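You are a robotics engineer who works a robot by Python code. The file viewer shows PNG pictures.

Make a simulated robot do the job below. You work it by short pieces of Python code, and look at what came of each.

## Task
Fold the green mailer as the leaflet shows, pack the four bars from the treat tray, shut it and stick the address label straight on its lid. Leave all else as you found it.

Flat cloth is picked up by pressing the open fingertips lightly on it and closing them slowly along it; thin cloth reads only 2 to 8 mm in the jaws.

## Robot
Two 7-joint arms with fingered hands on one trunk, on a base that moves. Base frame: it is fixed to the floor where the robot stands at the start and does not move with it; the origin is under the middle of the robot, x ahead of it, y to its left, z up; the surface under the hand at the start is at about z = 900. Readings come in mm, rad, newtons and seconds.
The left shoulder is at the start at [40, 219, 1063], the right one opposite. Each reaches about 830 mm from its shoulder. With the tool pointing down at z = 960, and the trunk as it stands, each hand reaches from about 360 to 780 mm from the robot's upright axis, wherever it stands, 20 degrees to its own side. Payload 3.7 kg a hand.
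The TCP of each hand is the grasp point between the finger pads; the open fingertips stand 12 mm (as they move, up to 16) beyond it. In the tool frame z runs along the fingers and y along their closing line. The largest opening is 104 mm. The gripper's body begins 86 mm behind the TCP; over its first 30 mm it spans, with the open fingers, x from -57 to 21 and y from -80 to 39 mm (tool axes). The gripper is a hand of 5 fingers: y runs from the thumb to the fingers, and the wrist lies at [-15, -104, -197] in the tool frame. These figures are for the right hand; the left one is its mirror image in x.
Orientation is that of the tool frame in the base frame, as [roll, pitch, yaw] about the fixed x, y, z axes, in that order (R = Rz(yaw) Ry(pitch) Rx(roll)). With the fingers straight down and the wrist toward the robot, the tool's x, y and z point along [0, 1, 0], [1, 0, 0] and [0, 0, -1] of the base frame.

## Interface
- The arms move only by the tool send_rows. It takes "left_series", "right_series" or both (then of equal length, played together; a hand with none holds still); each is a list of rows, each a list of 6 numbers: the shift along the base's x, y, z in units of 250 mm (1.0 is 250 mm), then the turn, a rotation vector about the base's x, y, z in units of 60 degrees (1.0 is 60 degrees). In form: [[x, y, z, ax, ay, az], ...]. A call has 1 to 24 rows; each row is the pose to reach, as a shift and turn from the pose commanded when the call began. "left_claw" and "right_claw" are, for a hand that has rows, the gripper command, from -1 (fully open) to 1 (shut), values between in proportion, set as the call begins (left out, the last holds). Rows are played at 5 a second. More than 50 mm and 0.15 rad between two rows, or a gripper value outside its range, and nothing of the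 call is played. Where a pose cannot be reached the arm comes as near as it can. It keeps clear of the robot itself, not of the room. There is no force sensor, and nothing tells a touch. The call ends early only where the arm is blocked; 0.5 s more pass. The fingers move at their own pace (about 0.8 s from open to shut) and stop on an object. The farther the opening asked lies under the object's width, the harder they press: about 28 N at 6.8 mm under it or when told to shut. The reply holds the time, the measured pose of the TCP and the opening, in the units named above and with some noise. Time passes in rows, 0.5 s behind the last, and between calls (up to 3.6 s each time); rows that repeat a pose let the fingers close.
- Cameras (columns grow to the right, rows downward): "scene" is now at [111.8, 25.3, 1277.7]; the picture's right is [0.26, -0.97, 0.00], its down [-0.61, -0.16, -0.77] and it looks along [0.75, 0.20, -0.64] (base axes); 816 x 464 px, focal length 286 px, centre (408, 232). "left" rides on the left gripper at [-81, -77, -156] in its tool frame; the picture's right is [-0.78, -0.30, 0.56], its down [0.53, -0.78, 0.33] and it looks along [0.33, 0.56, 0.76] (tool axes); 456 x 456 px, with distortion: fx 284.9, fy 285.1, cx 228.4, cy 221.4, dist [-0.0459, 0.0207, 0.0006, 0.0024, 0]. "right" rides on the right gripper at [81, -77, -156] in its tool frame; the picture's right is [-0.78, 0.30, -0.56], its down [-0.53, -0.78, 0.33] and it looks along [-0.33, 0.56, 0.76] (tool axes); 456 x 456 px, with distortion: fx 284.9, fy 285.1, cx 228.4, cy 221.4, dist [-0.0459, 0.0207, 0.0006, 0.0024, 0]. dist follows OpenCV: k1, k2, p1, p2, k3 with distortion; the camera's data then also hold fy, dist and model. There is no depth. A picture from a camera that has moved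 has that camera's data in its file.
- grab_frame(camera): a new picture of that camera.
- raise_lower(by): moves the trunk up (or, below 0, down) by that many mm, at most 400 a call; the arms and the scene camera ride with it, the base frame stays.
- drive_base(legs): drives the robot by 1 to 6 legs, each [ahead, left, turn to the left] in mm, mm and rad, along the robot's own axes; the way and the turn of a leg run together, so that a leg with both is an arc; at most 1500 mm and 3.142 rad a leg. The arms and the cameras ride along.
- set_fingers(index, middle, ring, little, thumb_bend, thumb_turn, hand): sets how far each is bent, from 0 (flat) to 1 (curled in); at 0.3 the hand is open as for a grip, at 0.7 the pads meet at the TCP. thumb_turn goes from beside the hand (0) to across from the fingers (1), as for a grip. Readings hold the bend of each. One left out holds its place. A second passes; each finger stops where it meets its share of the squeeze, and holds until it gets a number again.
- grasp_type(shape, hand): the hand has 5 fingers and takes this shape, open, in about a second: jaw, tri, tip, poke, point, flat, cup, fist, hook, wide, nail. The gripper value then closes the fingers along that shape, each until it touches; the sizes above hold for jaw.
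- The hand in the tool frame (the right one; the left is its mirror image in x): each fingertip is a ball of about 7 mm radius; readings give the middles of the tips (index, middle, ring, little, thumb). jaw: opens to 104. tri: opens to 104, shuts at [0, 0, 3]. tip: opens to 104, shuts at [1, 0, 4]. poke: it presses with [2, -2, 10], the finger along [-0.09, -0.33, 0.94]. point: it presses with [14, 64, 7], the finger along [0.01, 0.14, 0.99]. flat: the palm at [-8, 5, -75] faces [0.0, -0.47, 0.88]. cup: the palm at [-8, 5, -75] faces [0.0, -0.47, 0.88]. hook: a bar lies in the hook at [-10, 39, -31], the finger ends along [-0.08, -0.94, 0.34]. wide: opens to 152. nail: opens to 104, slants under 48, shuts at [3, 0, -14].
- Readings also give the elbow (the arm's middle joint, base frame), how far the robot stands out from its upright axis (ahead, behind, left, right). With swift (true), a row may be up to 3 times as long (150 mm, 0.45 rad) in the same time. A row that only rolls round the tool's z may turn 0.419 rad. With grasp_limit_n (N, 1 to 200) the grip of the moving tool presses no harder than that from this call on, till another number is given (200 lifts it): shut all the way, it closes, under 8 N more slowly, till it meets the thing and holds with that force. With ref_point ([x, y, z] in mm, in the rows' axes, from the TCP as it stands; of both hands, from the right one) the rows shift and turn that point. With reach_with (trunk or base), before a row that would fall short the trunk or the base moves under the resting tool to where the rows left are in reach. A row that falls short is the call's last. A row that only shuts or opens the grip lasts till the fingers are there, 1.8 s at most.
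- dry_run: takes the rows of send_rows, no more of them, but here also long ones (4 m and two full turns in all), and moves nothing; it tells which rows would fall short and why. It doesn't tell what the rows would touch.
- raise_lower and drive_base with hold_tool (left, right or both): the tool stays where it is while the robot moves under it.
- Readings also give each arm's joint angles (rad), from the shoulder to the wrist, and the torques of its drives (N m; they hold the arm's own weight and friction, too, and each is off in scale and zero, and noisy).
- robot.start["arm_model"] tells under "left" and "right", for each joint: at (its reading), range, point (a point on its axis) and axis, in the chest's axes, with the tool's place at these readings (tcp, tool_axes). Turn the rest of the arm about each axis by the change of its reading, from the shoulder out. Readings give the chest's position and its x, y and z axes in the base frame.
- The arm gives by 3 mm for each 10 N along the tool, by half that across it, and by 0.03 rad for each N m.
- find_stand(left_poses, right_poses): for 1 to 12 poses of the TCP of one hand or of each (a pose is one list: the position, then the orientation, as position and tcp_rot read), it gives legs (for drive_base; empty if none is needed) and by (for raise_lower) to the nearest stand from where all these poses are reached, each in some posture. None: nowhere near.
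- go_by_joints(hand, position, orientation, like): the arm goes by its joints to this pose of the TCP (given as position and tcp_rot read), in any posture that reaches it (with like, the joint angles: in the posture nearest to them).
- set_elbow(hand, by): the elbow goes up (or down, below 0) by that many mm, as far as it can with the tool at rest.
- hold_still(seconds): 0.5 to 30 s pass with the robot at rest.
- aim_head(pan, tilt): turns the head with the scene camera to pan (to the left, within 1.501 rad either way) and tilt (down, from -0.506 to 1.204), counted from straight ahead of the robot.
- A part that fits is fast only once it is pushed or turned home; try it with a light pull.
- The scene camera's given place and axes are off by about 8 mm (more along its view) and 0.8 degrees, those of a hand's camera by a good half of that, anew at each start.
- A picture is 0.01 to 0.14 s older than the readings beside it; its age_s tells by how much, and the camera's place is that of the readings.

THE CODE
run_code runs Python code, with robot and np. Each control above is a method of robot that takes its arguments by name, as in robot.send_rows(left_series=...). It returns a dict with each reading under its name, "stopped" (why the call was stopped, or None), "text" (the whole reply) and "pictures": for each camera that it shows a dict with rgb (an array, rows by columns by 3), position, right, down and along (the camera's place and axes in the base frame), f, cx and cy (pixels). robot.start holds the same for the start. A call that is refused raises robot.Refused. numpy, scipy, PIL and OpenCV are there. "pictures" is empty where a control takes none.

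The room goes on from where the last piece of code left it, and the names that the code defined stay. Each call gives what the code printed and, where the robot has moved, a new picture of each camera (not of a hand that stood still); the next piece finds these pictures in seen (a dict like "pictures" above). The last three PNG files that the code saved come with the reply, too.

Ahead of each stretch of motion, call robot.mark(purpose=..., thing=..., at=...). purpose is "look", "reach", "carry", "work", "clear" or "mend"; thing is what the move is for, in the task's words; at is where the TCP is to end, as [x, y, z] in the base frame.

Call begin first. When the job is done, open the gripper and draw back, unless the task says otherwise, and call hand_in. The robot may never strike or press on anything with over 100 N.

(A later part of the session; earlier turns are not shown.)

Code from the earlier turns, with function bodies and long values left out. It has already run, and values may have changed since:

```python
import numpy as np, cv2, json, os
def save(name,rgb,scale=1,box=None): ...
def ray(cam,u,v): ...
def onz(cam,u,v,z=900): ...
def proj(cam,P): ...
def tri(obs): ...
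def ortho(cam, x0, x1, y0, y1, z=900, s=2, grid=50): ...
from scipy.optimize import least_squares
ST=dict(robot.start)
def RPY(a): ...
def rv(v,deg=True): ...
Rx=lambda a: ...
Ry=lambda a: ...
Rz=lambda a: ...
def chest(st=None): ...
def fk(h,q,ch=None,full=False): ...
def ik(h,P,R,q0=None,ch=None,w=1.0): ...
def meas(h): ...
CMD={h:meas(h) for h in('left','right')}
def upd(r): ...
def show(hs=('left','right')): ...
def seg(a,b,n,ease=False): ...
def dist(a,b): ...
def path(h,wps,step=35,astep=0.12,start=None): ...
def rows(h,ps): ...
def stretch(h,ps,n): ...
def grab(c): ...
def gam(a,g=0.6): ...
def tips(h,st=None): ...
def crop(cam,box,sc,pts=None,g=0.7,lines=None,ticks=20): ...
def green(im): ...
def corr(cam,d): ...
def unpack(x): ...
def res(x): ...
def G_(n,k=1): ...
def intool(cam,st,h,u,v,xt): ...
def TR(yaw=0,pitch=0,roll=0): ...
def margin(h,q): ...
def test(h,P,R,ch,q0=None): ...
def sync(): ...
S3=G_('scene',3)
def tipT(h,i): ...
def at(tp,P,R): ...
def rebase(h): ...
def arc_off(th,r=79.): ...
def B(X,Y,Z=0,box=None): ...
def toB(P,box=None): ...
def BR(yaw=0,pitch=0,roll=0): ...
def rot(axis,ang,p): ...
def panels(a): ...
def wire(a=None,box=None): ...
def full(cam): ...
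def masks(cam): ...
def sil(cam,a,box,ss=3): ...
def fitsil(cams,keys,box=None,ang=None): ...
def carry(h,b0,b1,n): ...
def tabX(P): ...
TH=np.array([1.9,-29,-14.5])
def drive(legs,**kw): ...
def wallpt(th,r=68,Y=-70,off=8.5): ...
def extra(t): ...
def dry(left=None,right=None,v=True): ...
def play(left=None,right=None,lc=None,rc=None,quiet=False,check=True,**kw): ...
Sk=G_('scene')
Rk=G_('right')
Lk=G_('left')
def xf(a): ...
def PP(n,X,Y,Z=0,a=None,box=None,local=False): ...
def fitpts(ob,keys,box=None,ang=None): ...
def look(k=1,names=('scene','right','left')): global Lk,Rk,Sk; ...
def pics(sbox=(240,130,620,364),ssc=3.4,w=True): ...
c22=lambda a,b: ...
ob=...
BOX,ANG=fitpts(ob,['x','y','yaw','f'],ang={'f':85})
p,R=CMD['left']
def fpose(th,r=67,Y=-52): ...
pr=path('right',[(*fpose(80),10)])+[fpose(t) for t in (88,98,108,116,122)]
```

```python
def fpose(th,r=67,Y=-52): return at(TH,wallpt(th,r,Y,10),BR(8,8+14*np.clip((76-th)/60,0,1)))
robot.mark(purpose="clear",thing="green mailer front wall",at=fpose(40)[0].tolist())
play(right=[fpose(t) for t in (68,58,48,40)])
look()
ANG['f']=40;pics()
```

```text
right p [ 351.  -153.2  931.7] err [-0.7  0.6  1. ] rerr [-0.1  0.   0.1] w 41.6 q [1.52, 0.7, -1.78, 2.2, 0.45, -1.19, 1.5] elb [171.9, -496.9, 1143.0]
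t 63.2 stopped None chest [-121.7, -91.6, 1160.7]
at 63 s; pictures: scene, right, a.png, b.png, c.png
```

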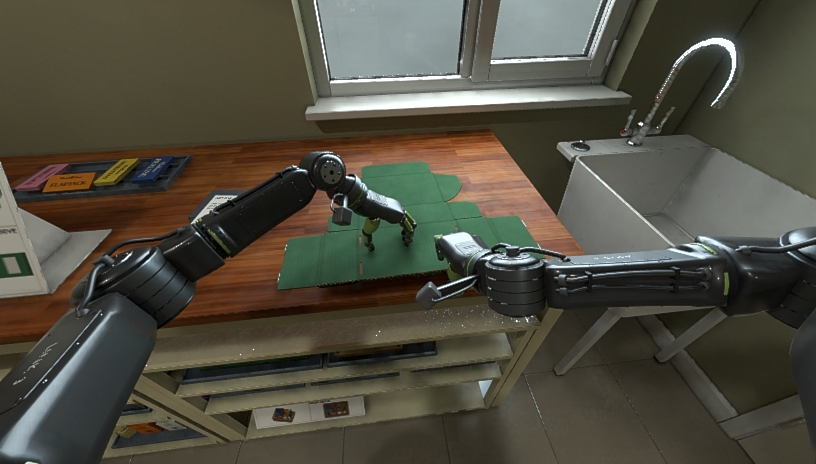

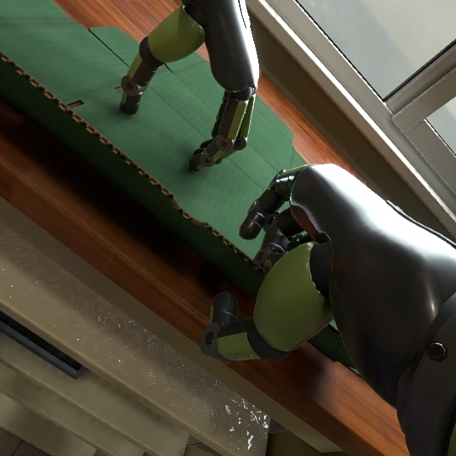

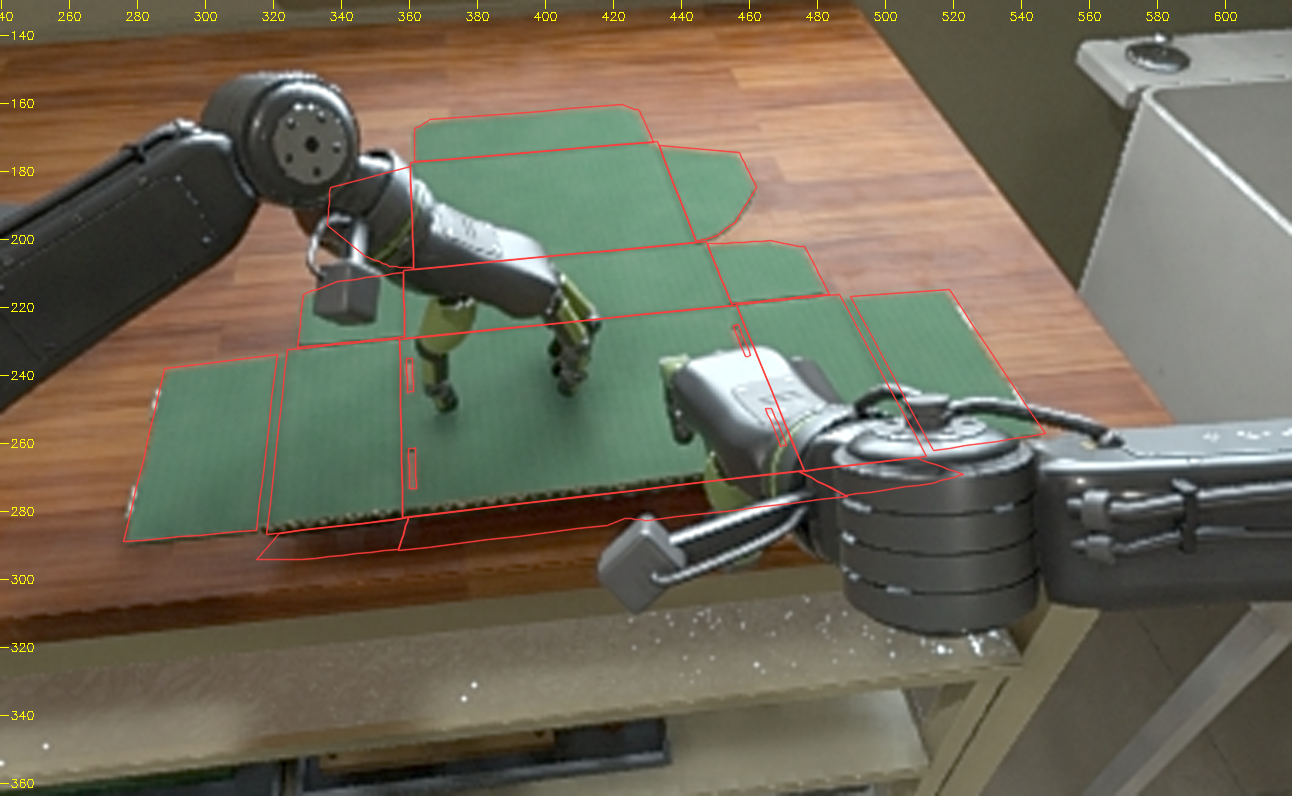

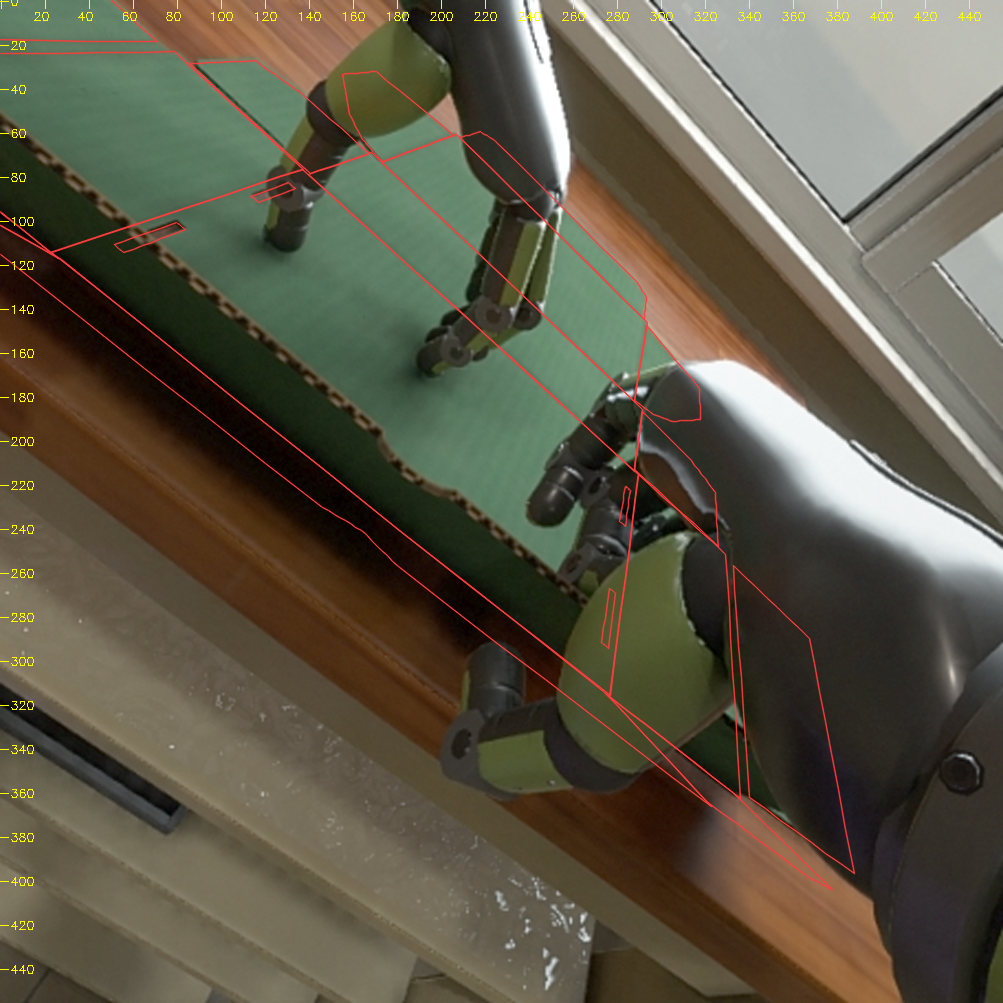

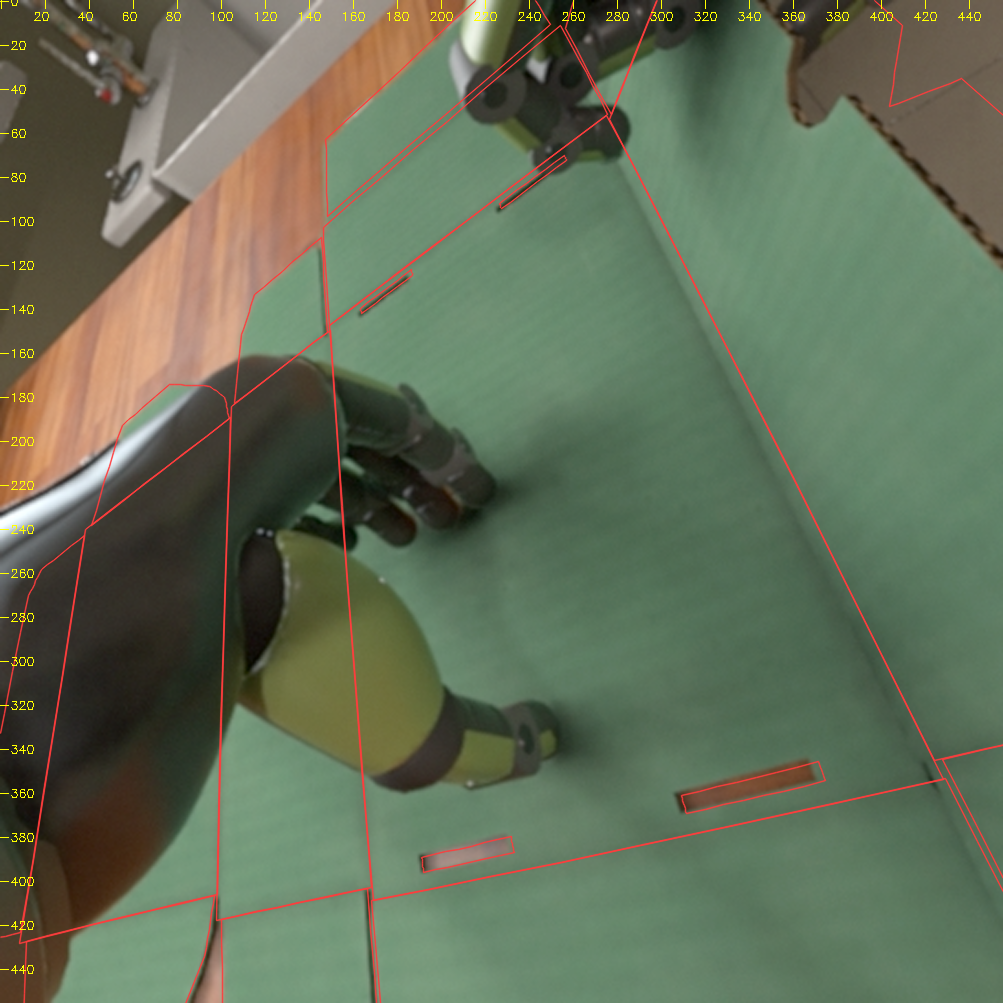

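```python
ob=[(Lk,'floor',-25.5,119.5,c22(683,813)),(Lk,'floor',-58.5,119.5,c22(815,782)),(Lk,'floor',58.5,119.5,c22(424,871)),
(Lk,'floor',-58.5,-117.5,c22(561,161)),(Lk,'floor',58.5,-117.5,c22(362,311)),(Lk,'f',-159,11,c22(845,96)),(Lk,'f',-148,0,c22(795,112)),
(Rk,'f',-159,11,c22(380,428)),(Rk,'f',-159,-11,c22(455,492)),(Sk,'iL',-73.5,286.5,(240+123/3.4,130+540/3.4))]
BOX,ANG=fitpts(ob,['x','y','yaw','f'],ang={'f':55});print(BOX,ANG)
print(toB(tips('right')),ST['right_fingertips'])
```

```text
res [[-2.4, 0.6], [0.0, -0.0], [-3.0, 0.8], [-0.4, -0.2], [-2.2, 0.9], [1.8, -7.0], [2.4, -1.2], [4.2, -0.4], [2.3, -2.6], [-0.0, -0.8]]
{'c': array([450.5, -87.8, 902. ]), 'yaw': np.float64(9.272547726615825)} {'f': np.float64(56.32404900381654)}
[[ -86.3  -44.3   50.9]
 [-125.6  -59.8   74.1]
 [-126.3  -76.5   80.1]
 [-128.9  -87.7   86.3]
 [-140.6  -52.    35.3]] [[1.0, 27.8, -13.9], [-8.9, -5.1, -47.8], [-25.4, -6.3, -54.3], [-36.1, -8.5, -61.4], [1.0, -29.2, -14.4]]
at 63 s; pictures: none, as the robot has not moved
```

```python
robot.mark(purpose="work",thing="green mailer front wall",at=fpose(56)[0].tolist())
pl=path('left',[(B(*toB(CMD['left'][0])[:2],17),None,8),(B(38,48,17),BR(-80),12),(B(38,48,3),None,6)])
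play(left=pl,right=[fpose(t) for t in (45,50,56)])
print(toB(tips('left')))
look()
ANG['f']=65;pics()
```

```text
left p [480.2 -37.3 913.9] err [-0.  -3.   8.9] rerr [-0.4  0.1  0. ] w 66.9 q [1.29, 0.35, -1.18, 1.05, 1.59, -1.16, -0.68] elb [208.2, 222.1, 1084.1]
right p [ 363.9 -149.4  942.9] err [-1.5  2.5 -0.3] rerr [ 0.  -0.2 -0.2] w 41.6 q [1.57, 0.68, -1.75, 2.13, 0.6, -1.17, 1.42] elb [178.5, -491.0, 1157.6]
t 65.5 stopped None chest [-121.6, -91.5, 1160.7]
[[38.5  4.1  8.2]
 [55.3  7.5  9.5]
 [71.5  8.6 11. ]
 [87.   9.8 24.9]
 [30.5 86.7  8.6]]
at 65 s; pictures: scene, right, left, a.png, b.png, c.png
```

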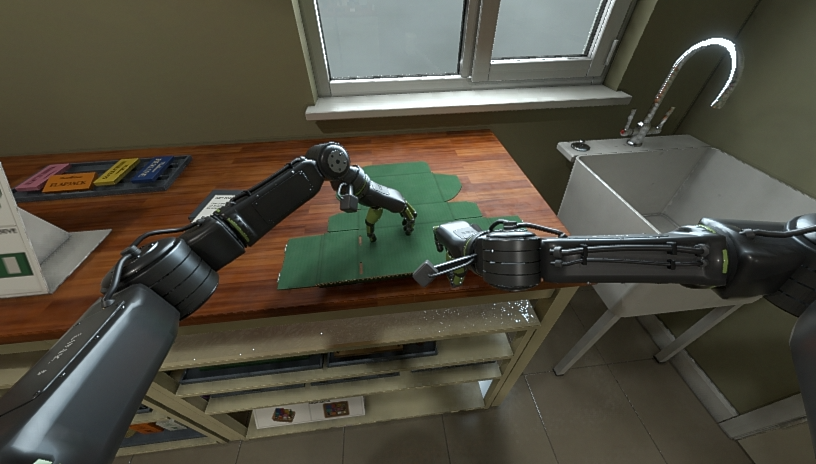

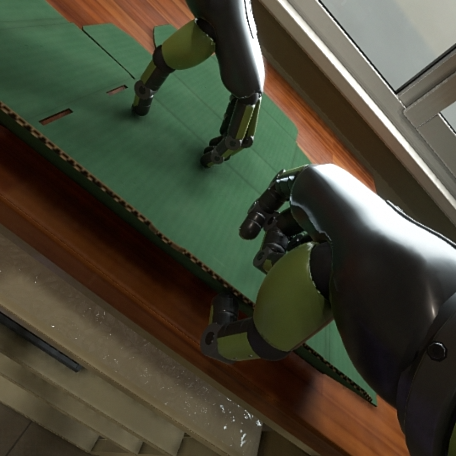

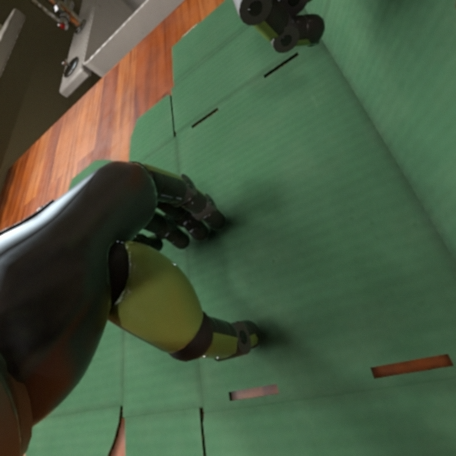

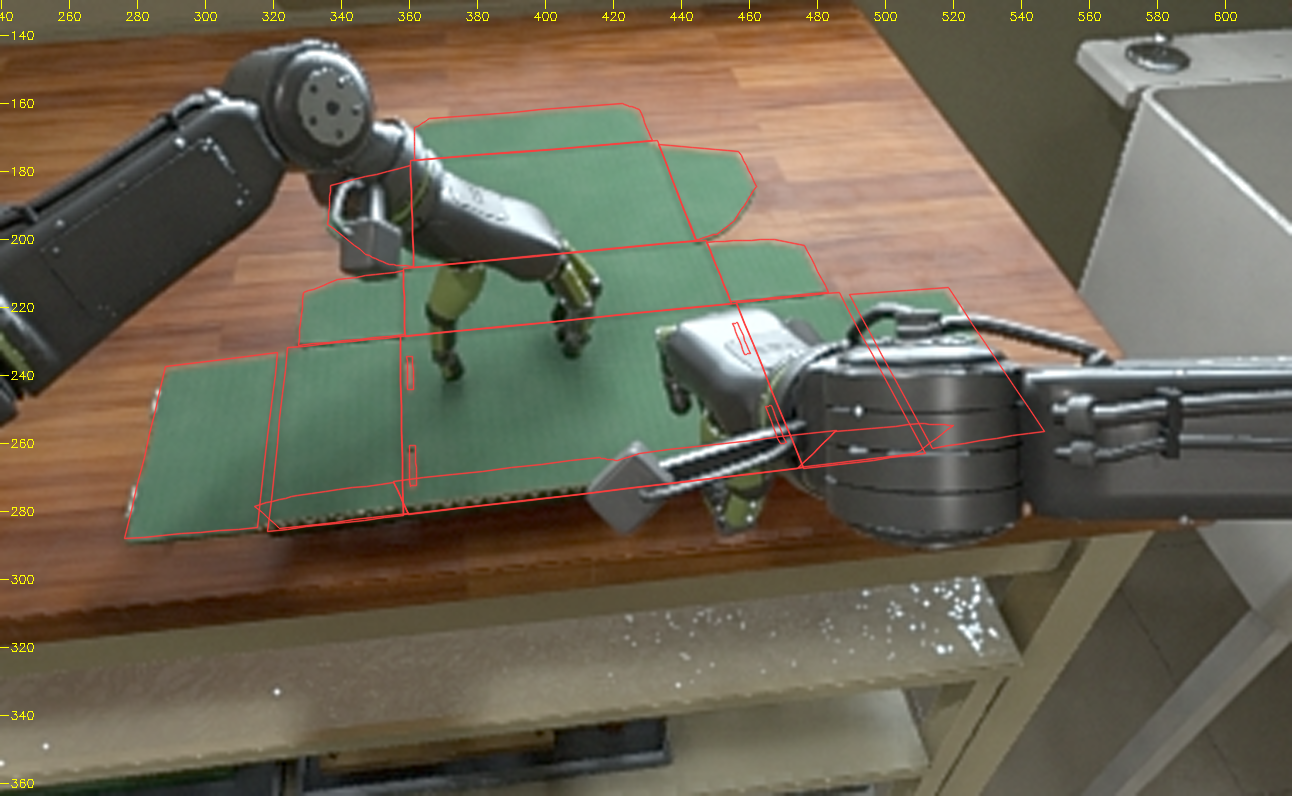

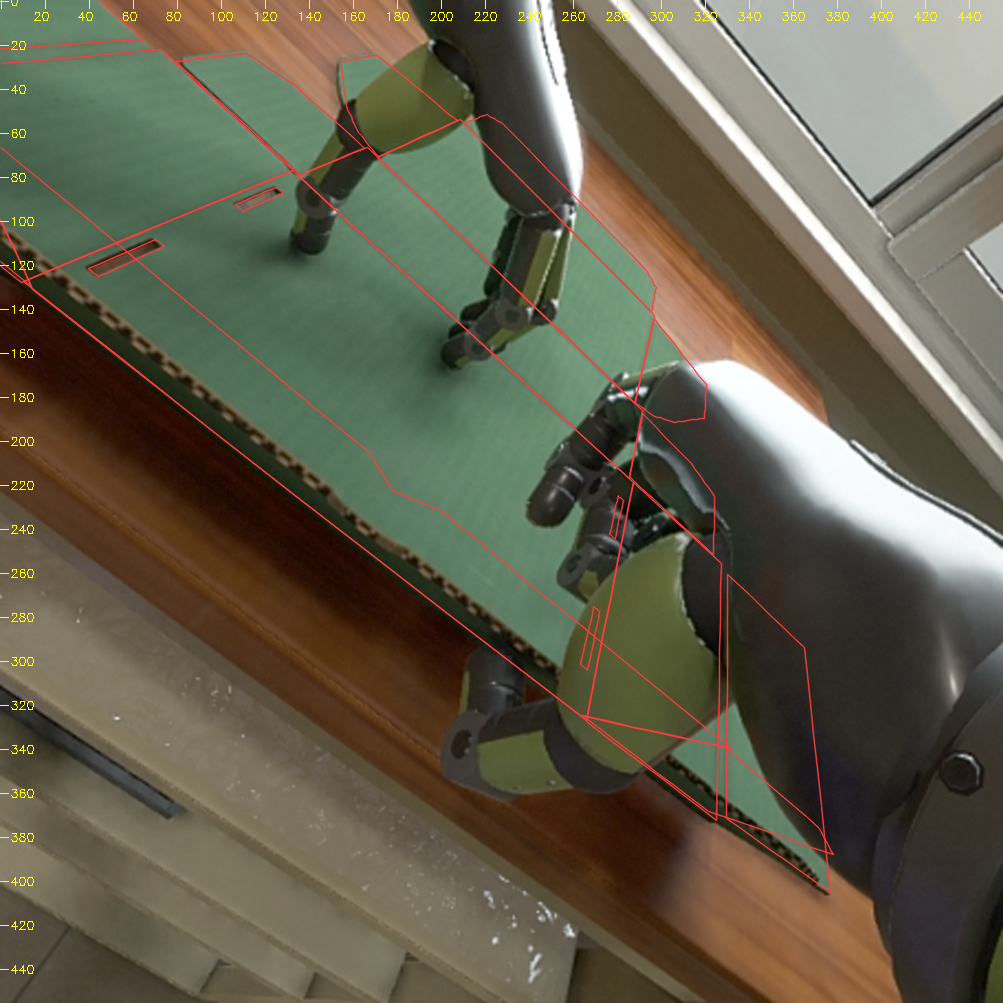

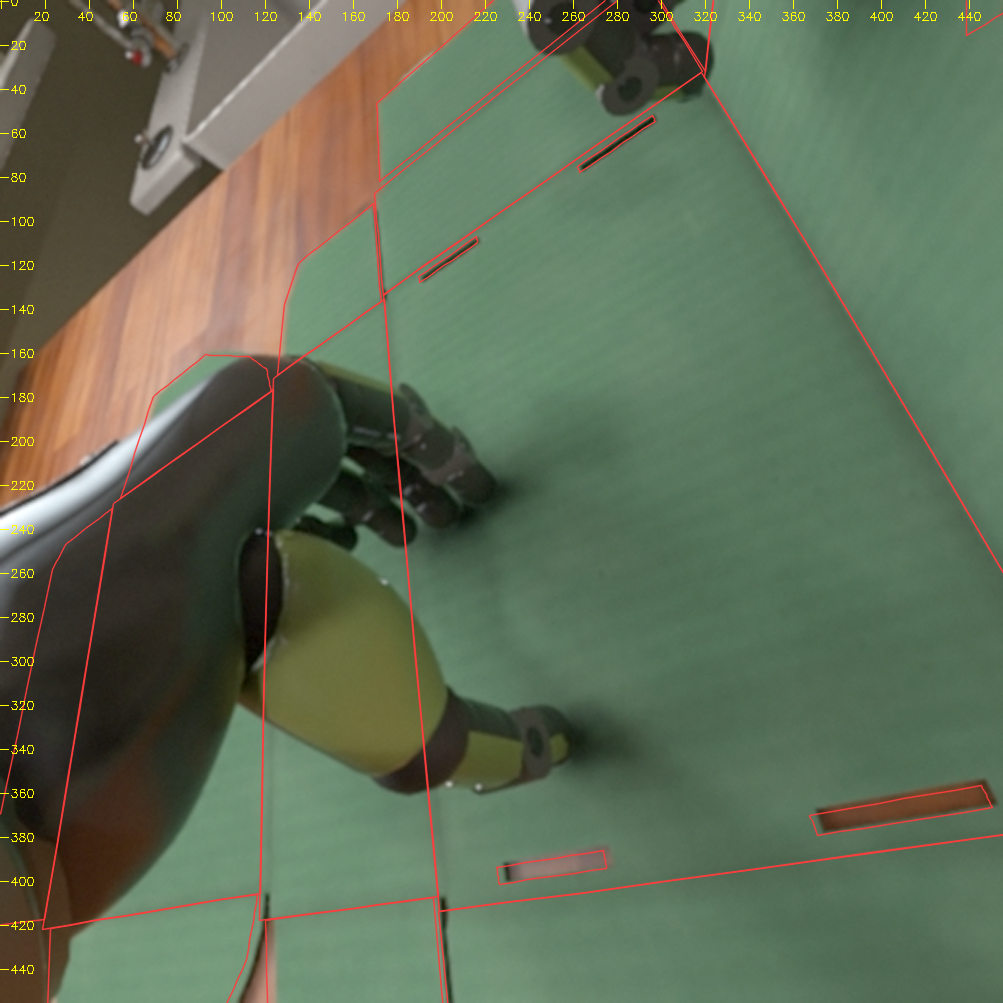

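```python
def fpose(th,r=None,Y=-52):
    r=r or 67-9*np.clip((th-100)/60,0,1)
    return at(TH,wallpt(th,r,Y,10),BR(8,8+14*np.clip((76-th)/60,0,1)))
pr=[fpose(t) for t in (66,80,96,112,128,142,154,163,170,172,172,172)]
robot.mark(purpose="work",thing="green mailer front wall",at=pr[-1][0].tolist())
play(right=pr)
print(toB(tips('right'))[[0,4]],ST['right_fingertips'][4],ST['right_joint torques'])
ANG['f']=168
look();pics()
```

```text
right p [ 459.  -133.   931.1] err [-6.1  2.7 22.4] rerr [ 0.3 -0.   0.1] w 41.2 q [1.57, 0.49, -1.74, 1.63, 0.86, -0.94, 1.13] elb [207.7, -441.2, 1158.7]
t 68.4 stopped None chest [-129.7, -91.5, 1162.2]
Traceback (most recent call last):
  File "code39", line 7, in <module>
    play(right=pr)
    ~~~~^^^^^^^^^^
  File "code30", line 34, in play
    raise RuntimeError('fell short')
RuntimeError: fell short
at 68 s; pictures: scene, right, left
```

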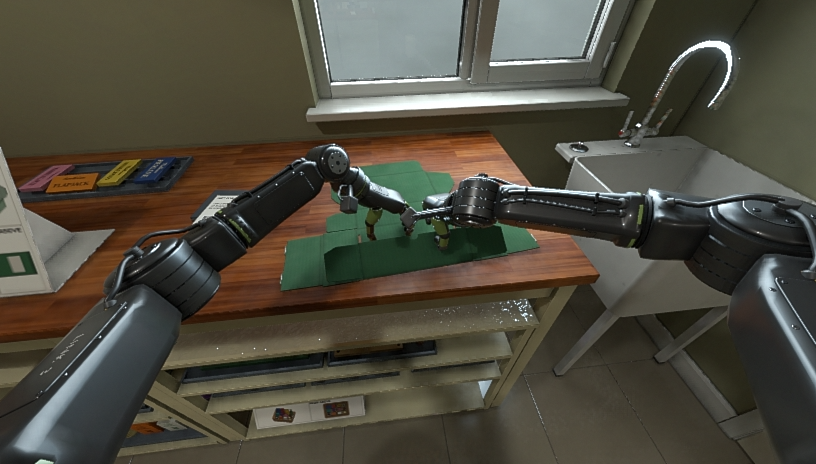

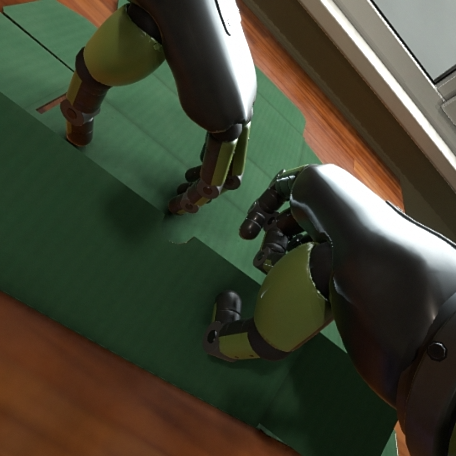

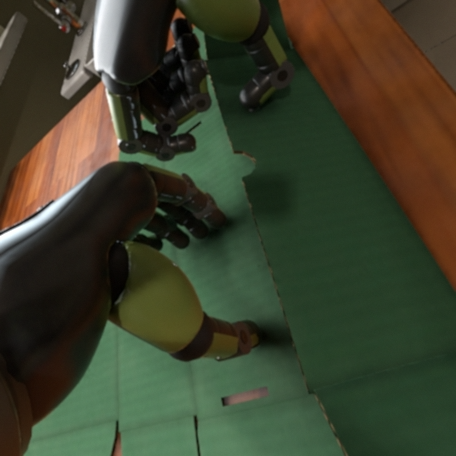

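```python
print(toB(tips('right'))[[0,4]],ST['right_fingertips'][4],ST['right_joint torques'],extra(ST['text']))
look()
ob=[(Lk,'floor',58.5,119.5,(222.5,405)),(Lk,'floor',25.5,119.5,(268,395.5)),(Lk,'f',-159,11,(243,177)),(Lk,'f',-148,0,(255,162)),(Lk,'f',-159,120.5,(308,393)),(Rk,'f',-159,-11,(194,238)),(Sk,'iL',-73.5,286.5,(281,291)),(Sk,'iR',-73.5,-286.5,(540,246))]
BOX,ANG=fitpts(ob,['x','y','yaw','f'],ang={'f':140});print(BOX,ANG)
CMD['right']=pr[-1]
robot.mark(purpose="clear",thing="green mailer front wall",at=fpose(60)[0].tolist())
play(right=path('right',[(*fpose(140),15)])+[fpose(t) for t in (126,110,94,80,68,58)])
look();ANG['f']=70;pics()
```

```text
[[ 26.3 -41.4  46.8]
 [-27.6 -50.3  41.3]] [-0.2, -27.0, -16.2] [2.07, -1.14, -3.29, -3.45, -0.08, -0.09, -0.03] 
res [[-0.2, 1.4], [1.4, -0.0], [-1.5, 0.5], [0.1, -1.4], [-0.3, -0.6], [-0.4, -0.1], [-1.4, -0.6], [1.1, 0.7]]
{'c': array([459. , -87.1, 902. ]), 'yaw': np.float64(12.945897278171447)} {'f': np.float64(147.14694943947833)}
right p [ 380.1 -155.8  946.1] err [0.3 0.3 1.6] rerr [ 0.1 -0.2 -0. ] w 41.9 q [1.58, 0.7, -1.75, 2.07, 0.66, -1.05, 1.31] elb [171.3, -498.1, 1164.2]
t 70.5 stopped None chest [-123.5, -91.8, 1163.3]
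at 70 s; pictures: scene, right, a.png, b.png, c.png
```

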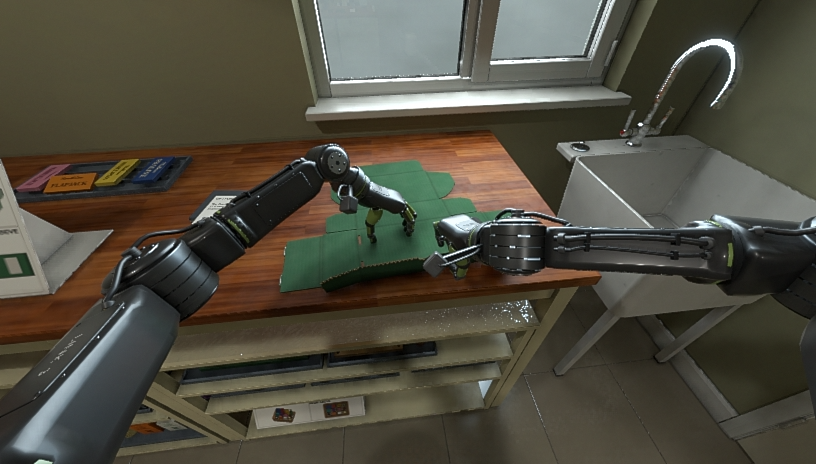

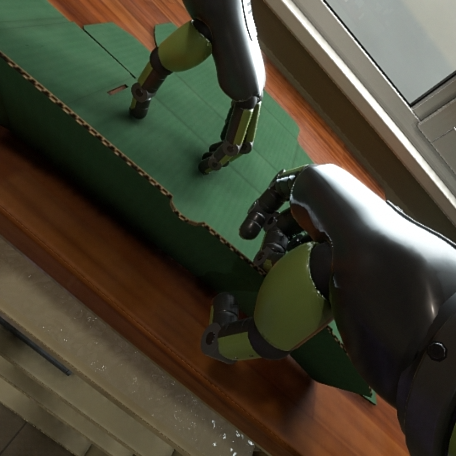

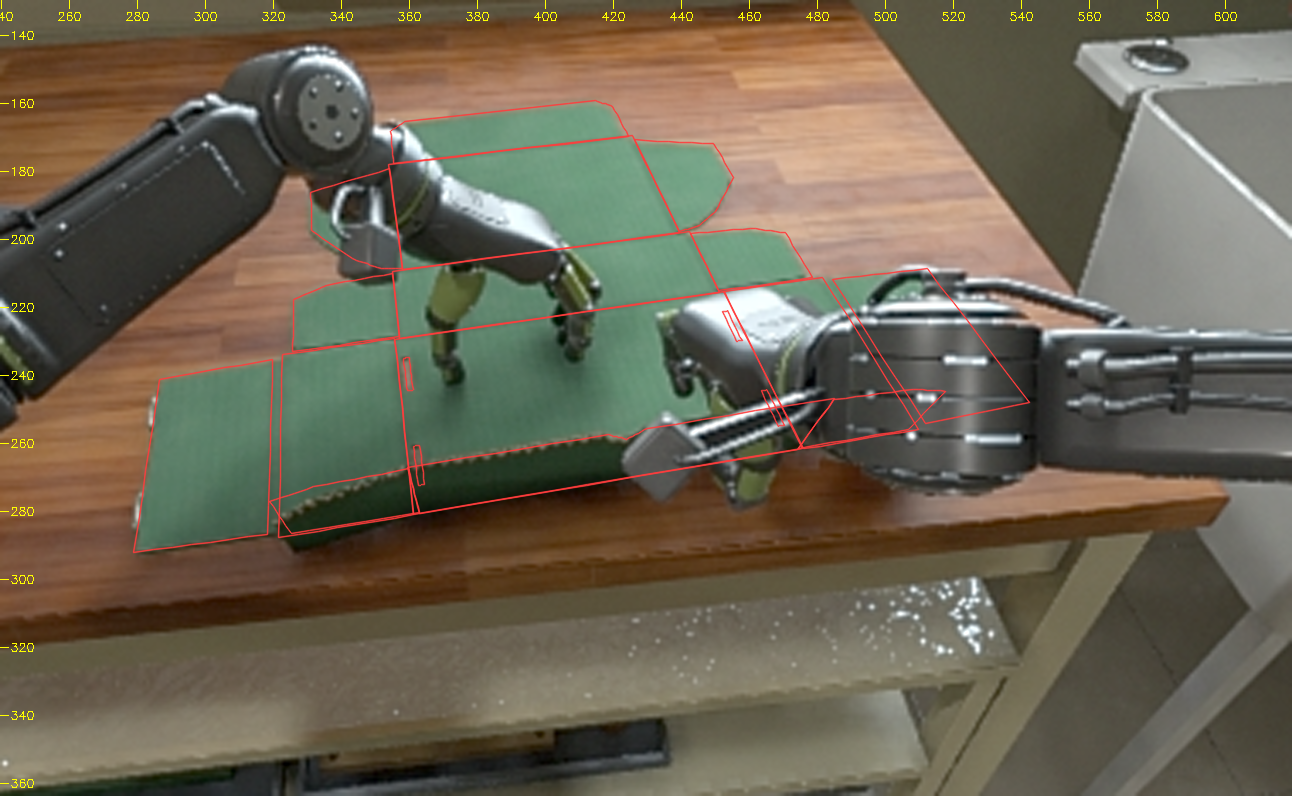

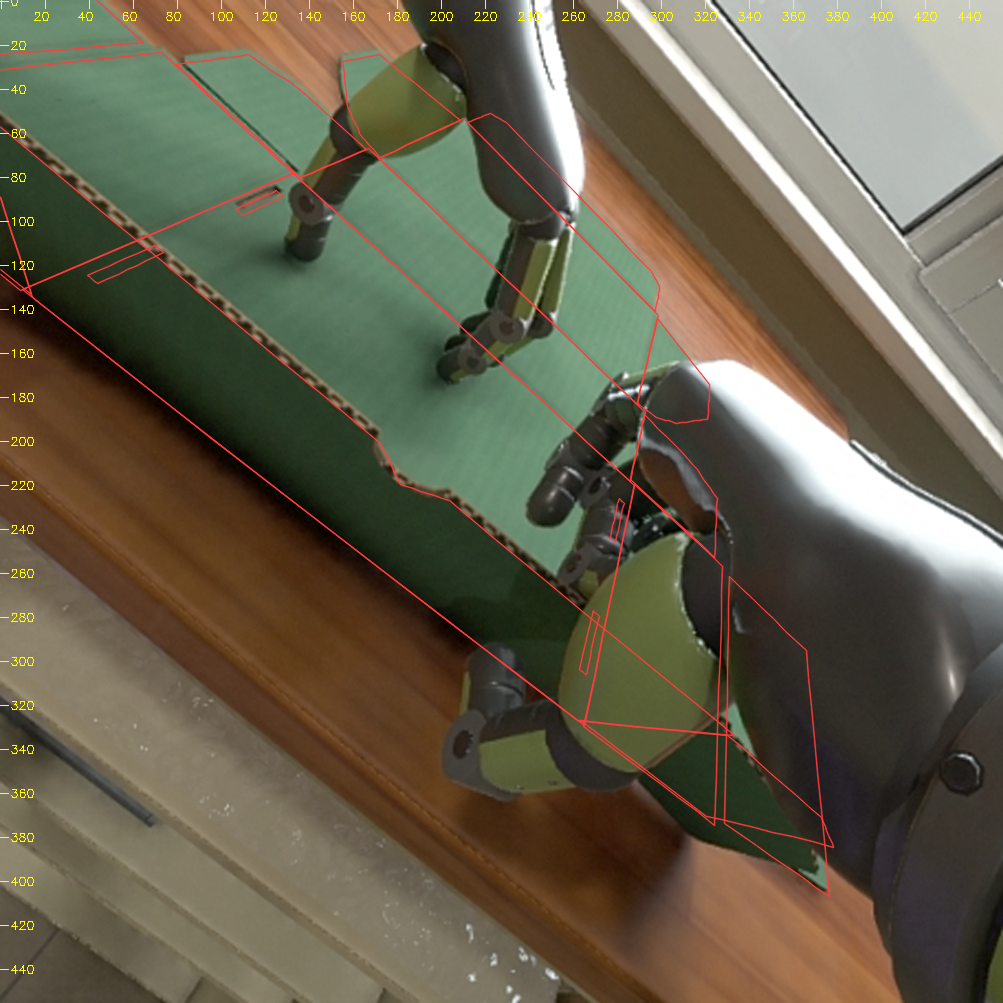

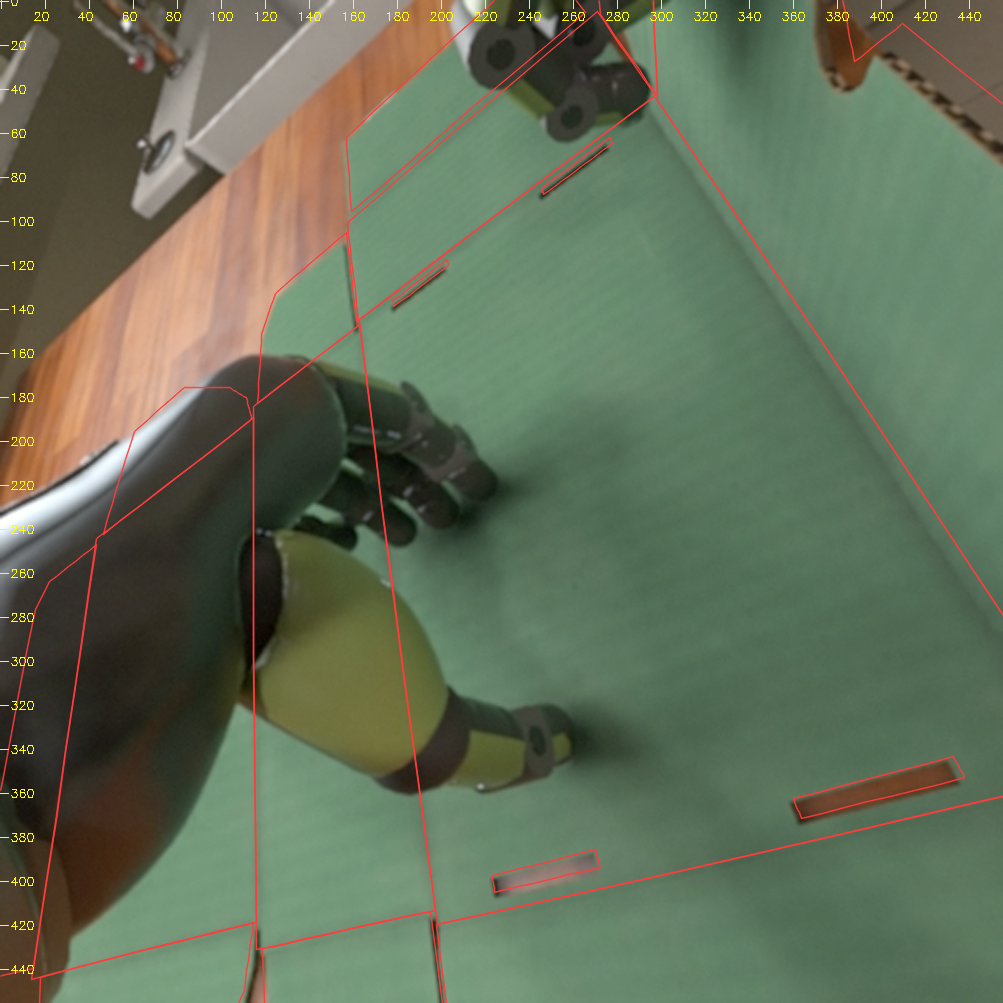

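```python
save('a.png',crop(S3,(500,100,816,400),4));save('b.png',crop(Sk,(480,100,816,400),4))
```

```text
at 70 s; pictures: a.png, b.png
```

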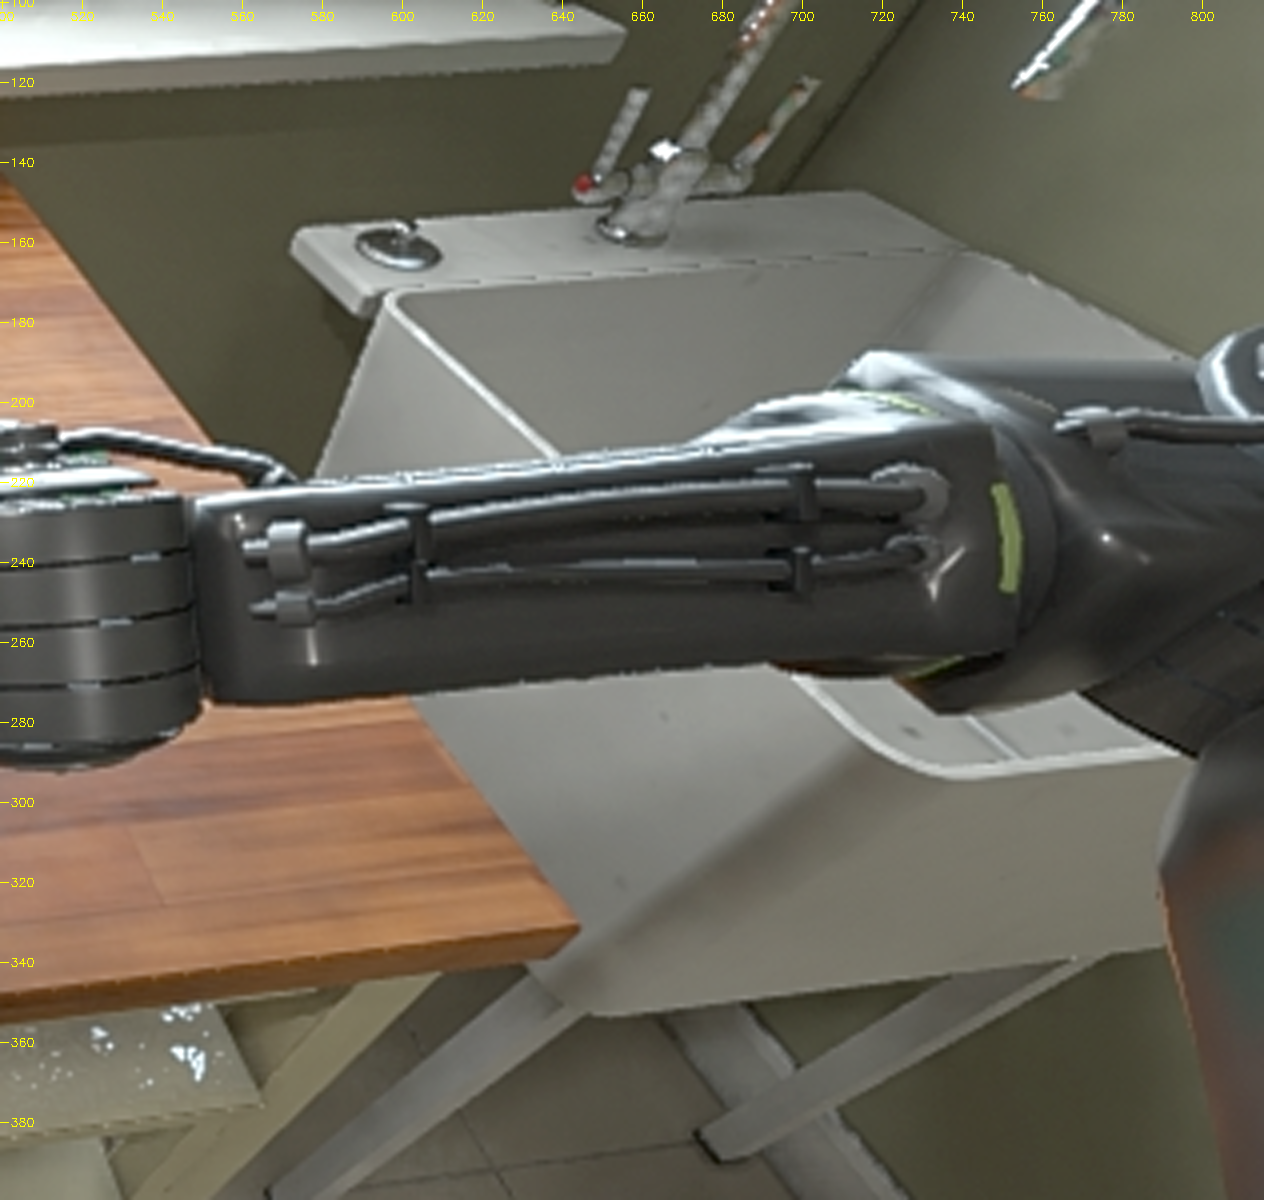

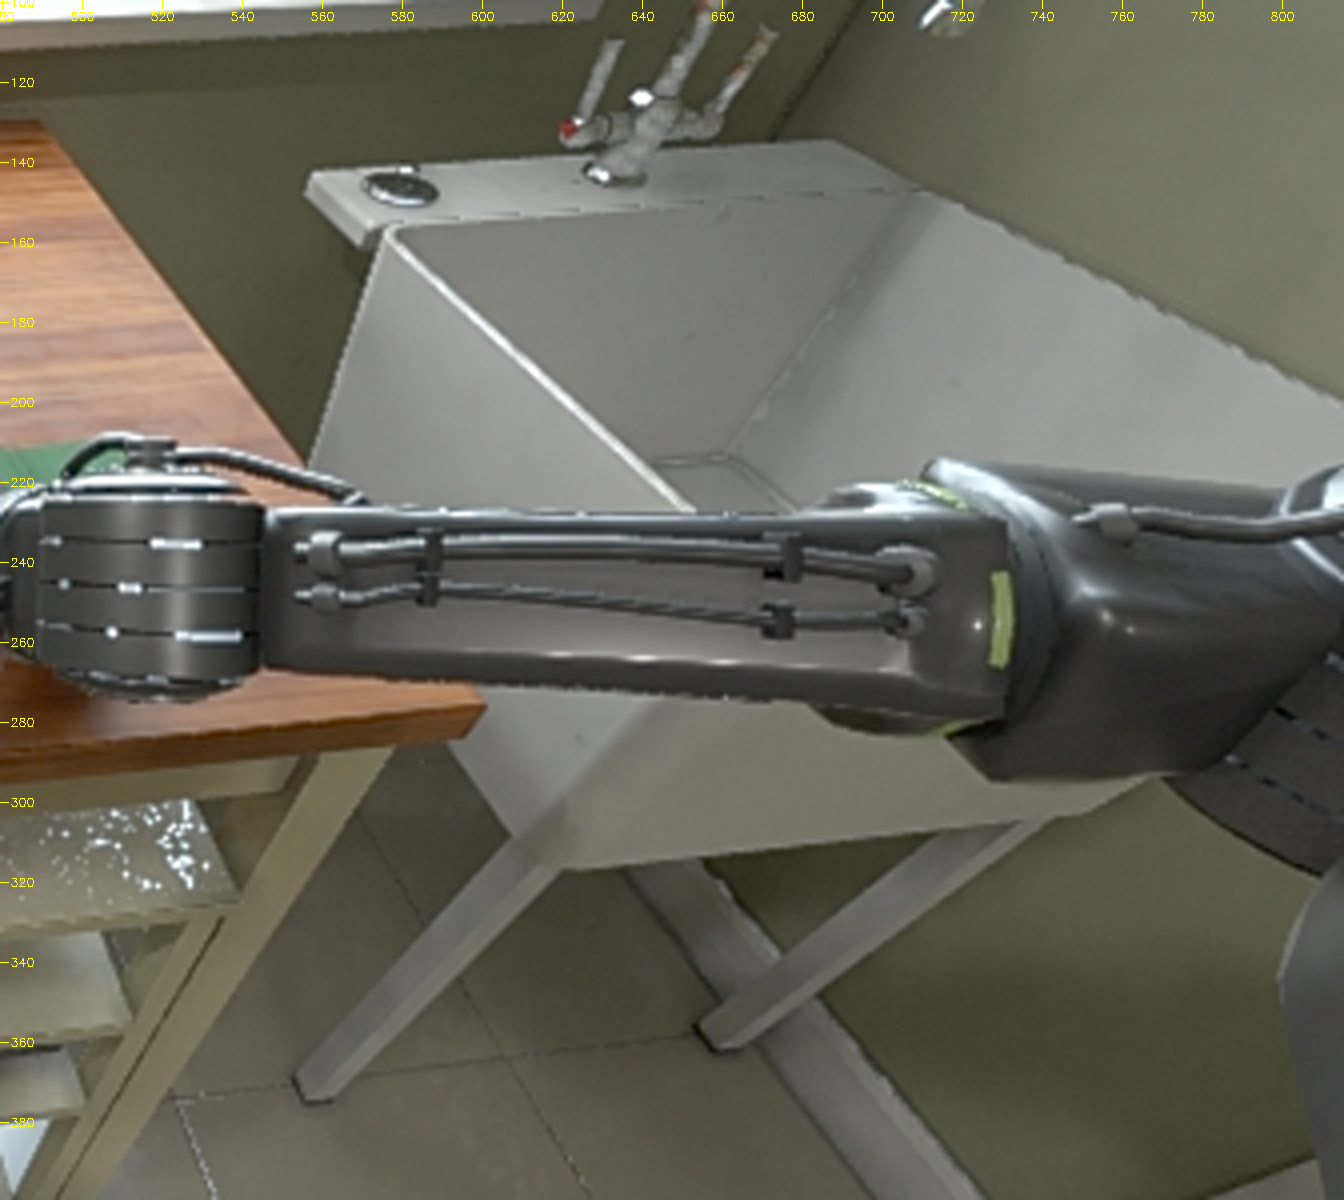

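```python
a4=lambda a,b:(500+a/4-.375,100+b/4-.375);b4=lambda a,b:(480+a/4-.375,100+b/4-.375)
for n,pa,pb in [('rim far',(393,297),(390,230)),('ledge R',(862,192),(833,142)),('ledge L',(300,229),(315,173)),('corner',(578,927),(485,704)),('foot',(722,1160),(720,1048))]:
    print(n,tri([(S3,*a4(*pa)),(Sk,*b4(*pb))]))
for z in(850,880):print(z,onz(S3,*a4(870,745),z),onz(S3,*a4(960,775),z),onz(S3,*a4(393,297),z))
print('corner',onz(S3,*a4(578,927)),onz(Sk,*b4(485,704)),'far corner',onz(Sk,*b4(38,121)),onz(S3,*a4(200,425)),onz(Sk,*b4(280,435)))
```

```text
rim far (array([ 941.6, -674.8,  865.2]), [0.7, 0.7])
ledge R (array([ 1139.7, -1203.3,   857.8]), [0.2, 0.2])
ledge L (array([1081.6, -662.6,  851.2]), [0.4, 0.4])
corner (array([ 373.9, -477.7,  901.1]), [0.4, 0.4])
foot (array([  578.1, -1232.5,    19.3]), [1.4, 1.4])
850 [ 510.2 -741.   850. ] [ 491.  -773.6  850. ] [ 967.3 -694.   850. ]
880 [ 487.8 -702.6  880. ] [ 469.8 -733.4  880. ] [ 918.6 -658.3  880. ]
corner [ 374.3 -478.2  900. ] [ 375.  -479.1  900. ] far corner [1092.2 -381.8  900. ] [ 727.5 -435.5  900. ] [ 598.7 -449.6  900. ]
at 70 s; pictures: none, as the robot has not moved
```

```python
TC=np.array([373,-478.5,902.]);TU=Rz(7.2)[:,0];TV=Rz(7.2)[:,1]
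def tab(P): return np.array([(P-TC)@TU,(P-TC)@TV])
robot.mark(purpose="reach",thing="green mailer front wall",at=B(-78,-50,48).tolist())
play(right=path('right',[(CMD['right'][0]+[4,0,14],None,14),(B(-92,-50,100),BR(3,0),18)]),quiet=True)
upd(robot.grasp_type(shape='jaw',hand='right'))
play(right=path('right',[(B(-92,-50,48),BR(0,0),14)]),rc=-0.1,quiet=True)
play(right=path('right',[(B(-76,-50,48),BR(0,0),4)]),rc=1,grasp_limit_n=20)
print(ST['right_fingertips'])
look();ANG.update(f=95,feL=-12,feR=-12);pics()
```

```text
right p [ 395.7 -152.   949.2] err [-0.4  0.9 -0.8] rerr [0.3 0.1 0.2] w 28.4 q [1.67, 0.57, -1.74, 1.86, 1.0, -1.15, 1.23] elb [196.1, -462.0, 1184.7]
t 75.7 stopped None chest [-123.3, -91.6, 1163.9]
[[6.0, 17.2, 3.4], [-10.7, 18.1, 3.9], [-27.9, 18.4, 0.6], [-42.7, 18.0, -11.9], [0.1, -27.3, 2.3]]
at 76 s; pictures: scene, right, a.png, b.png, c.png
```

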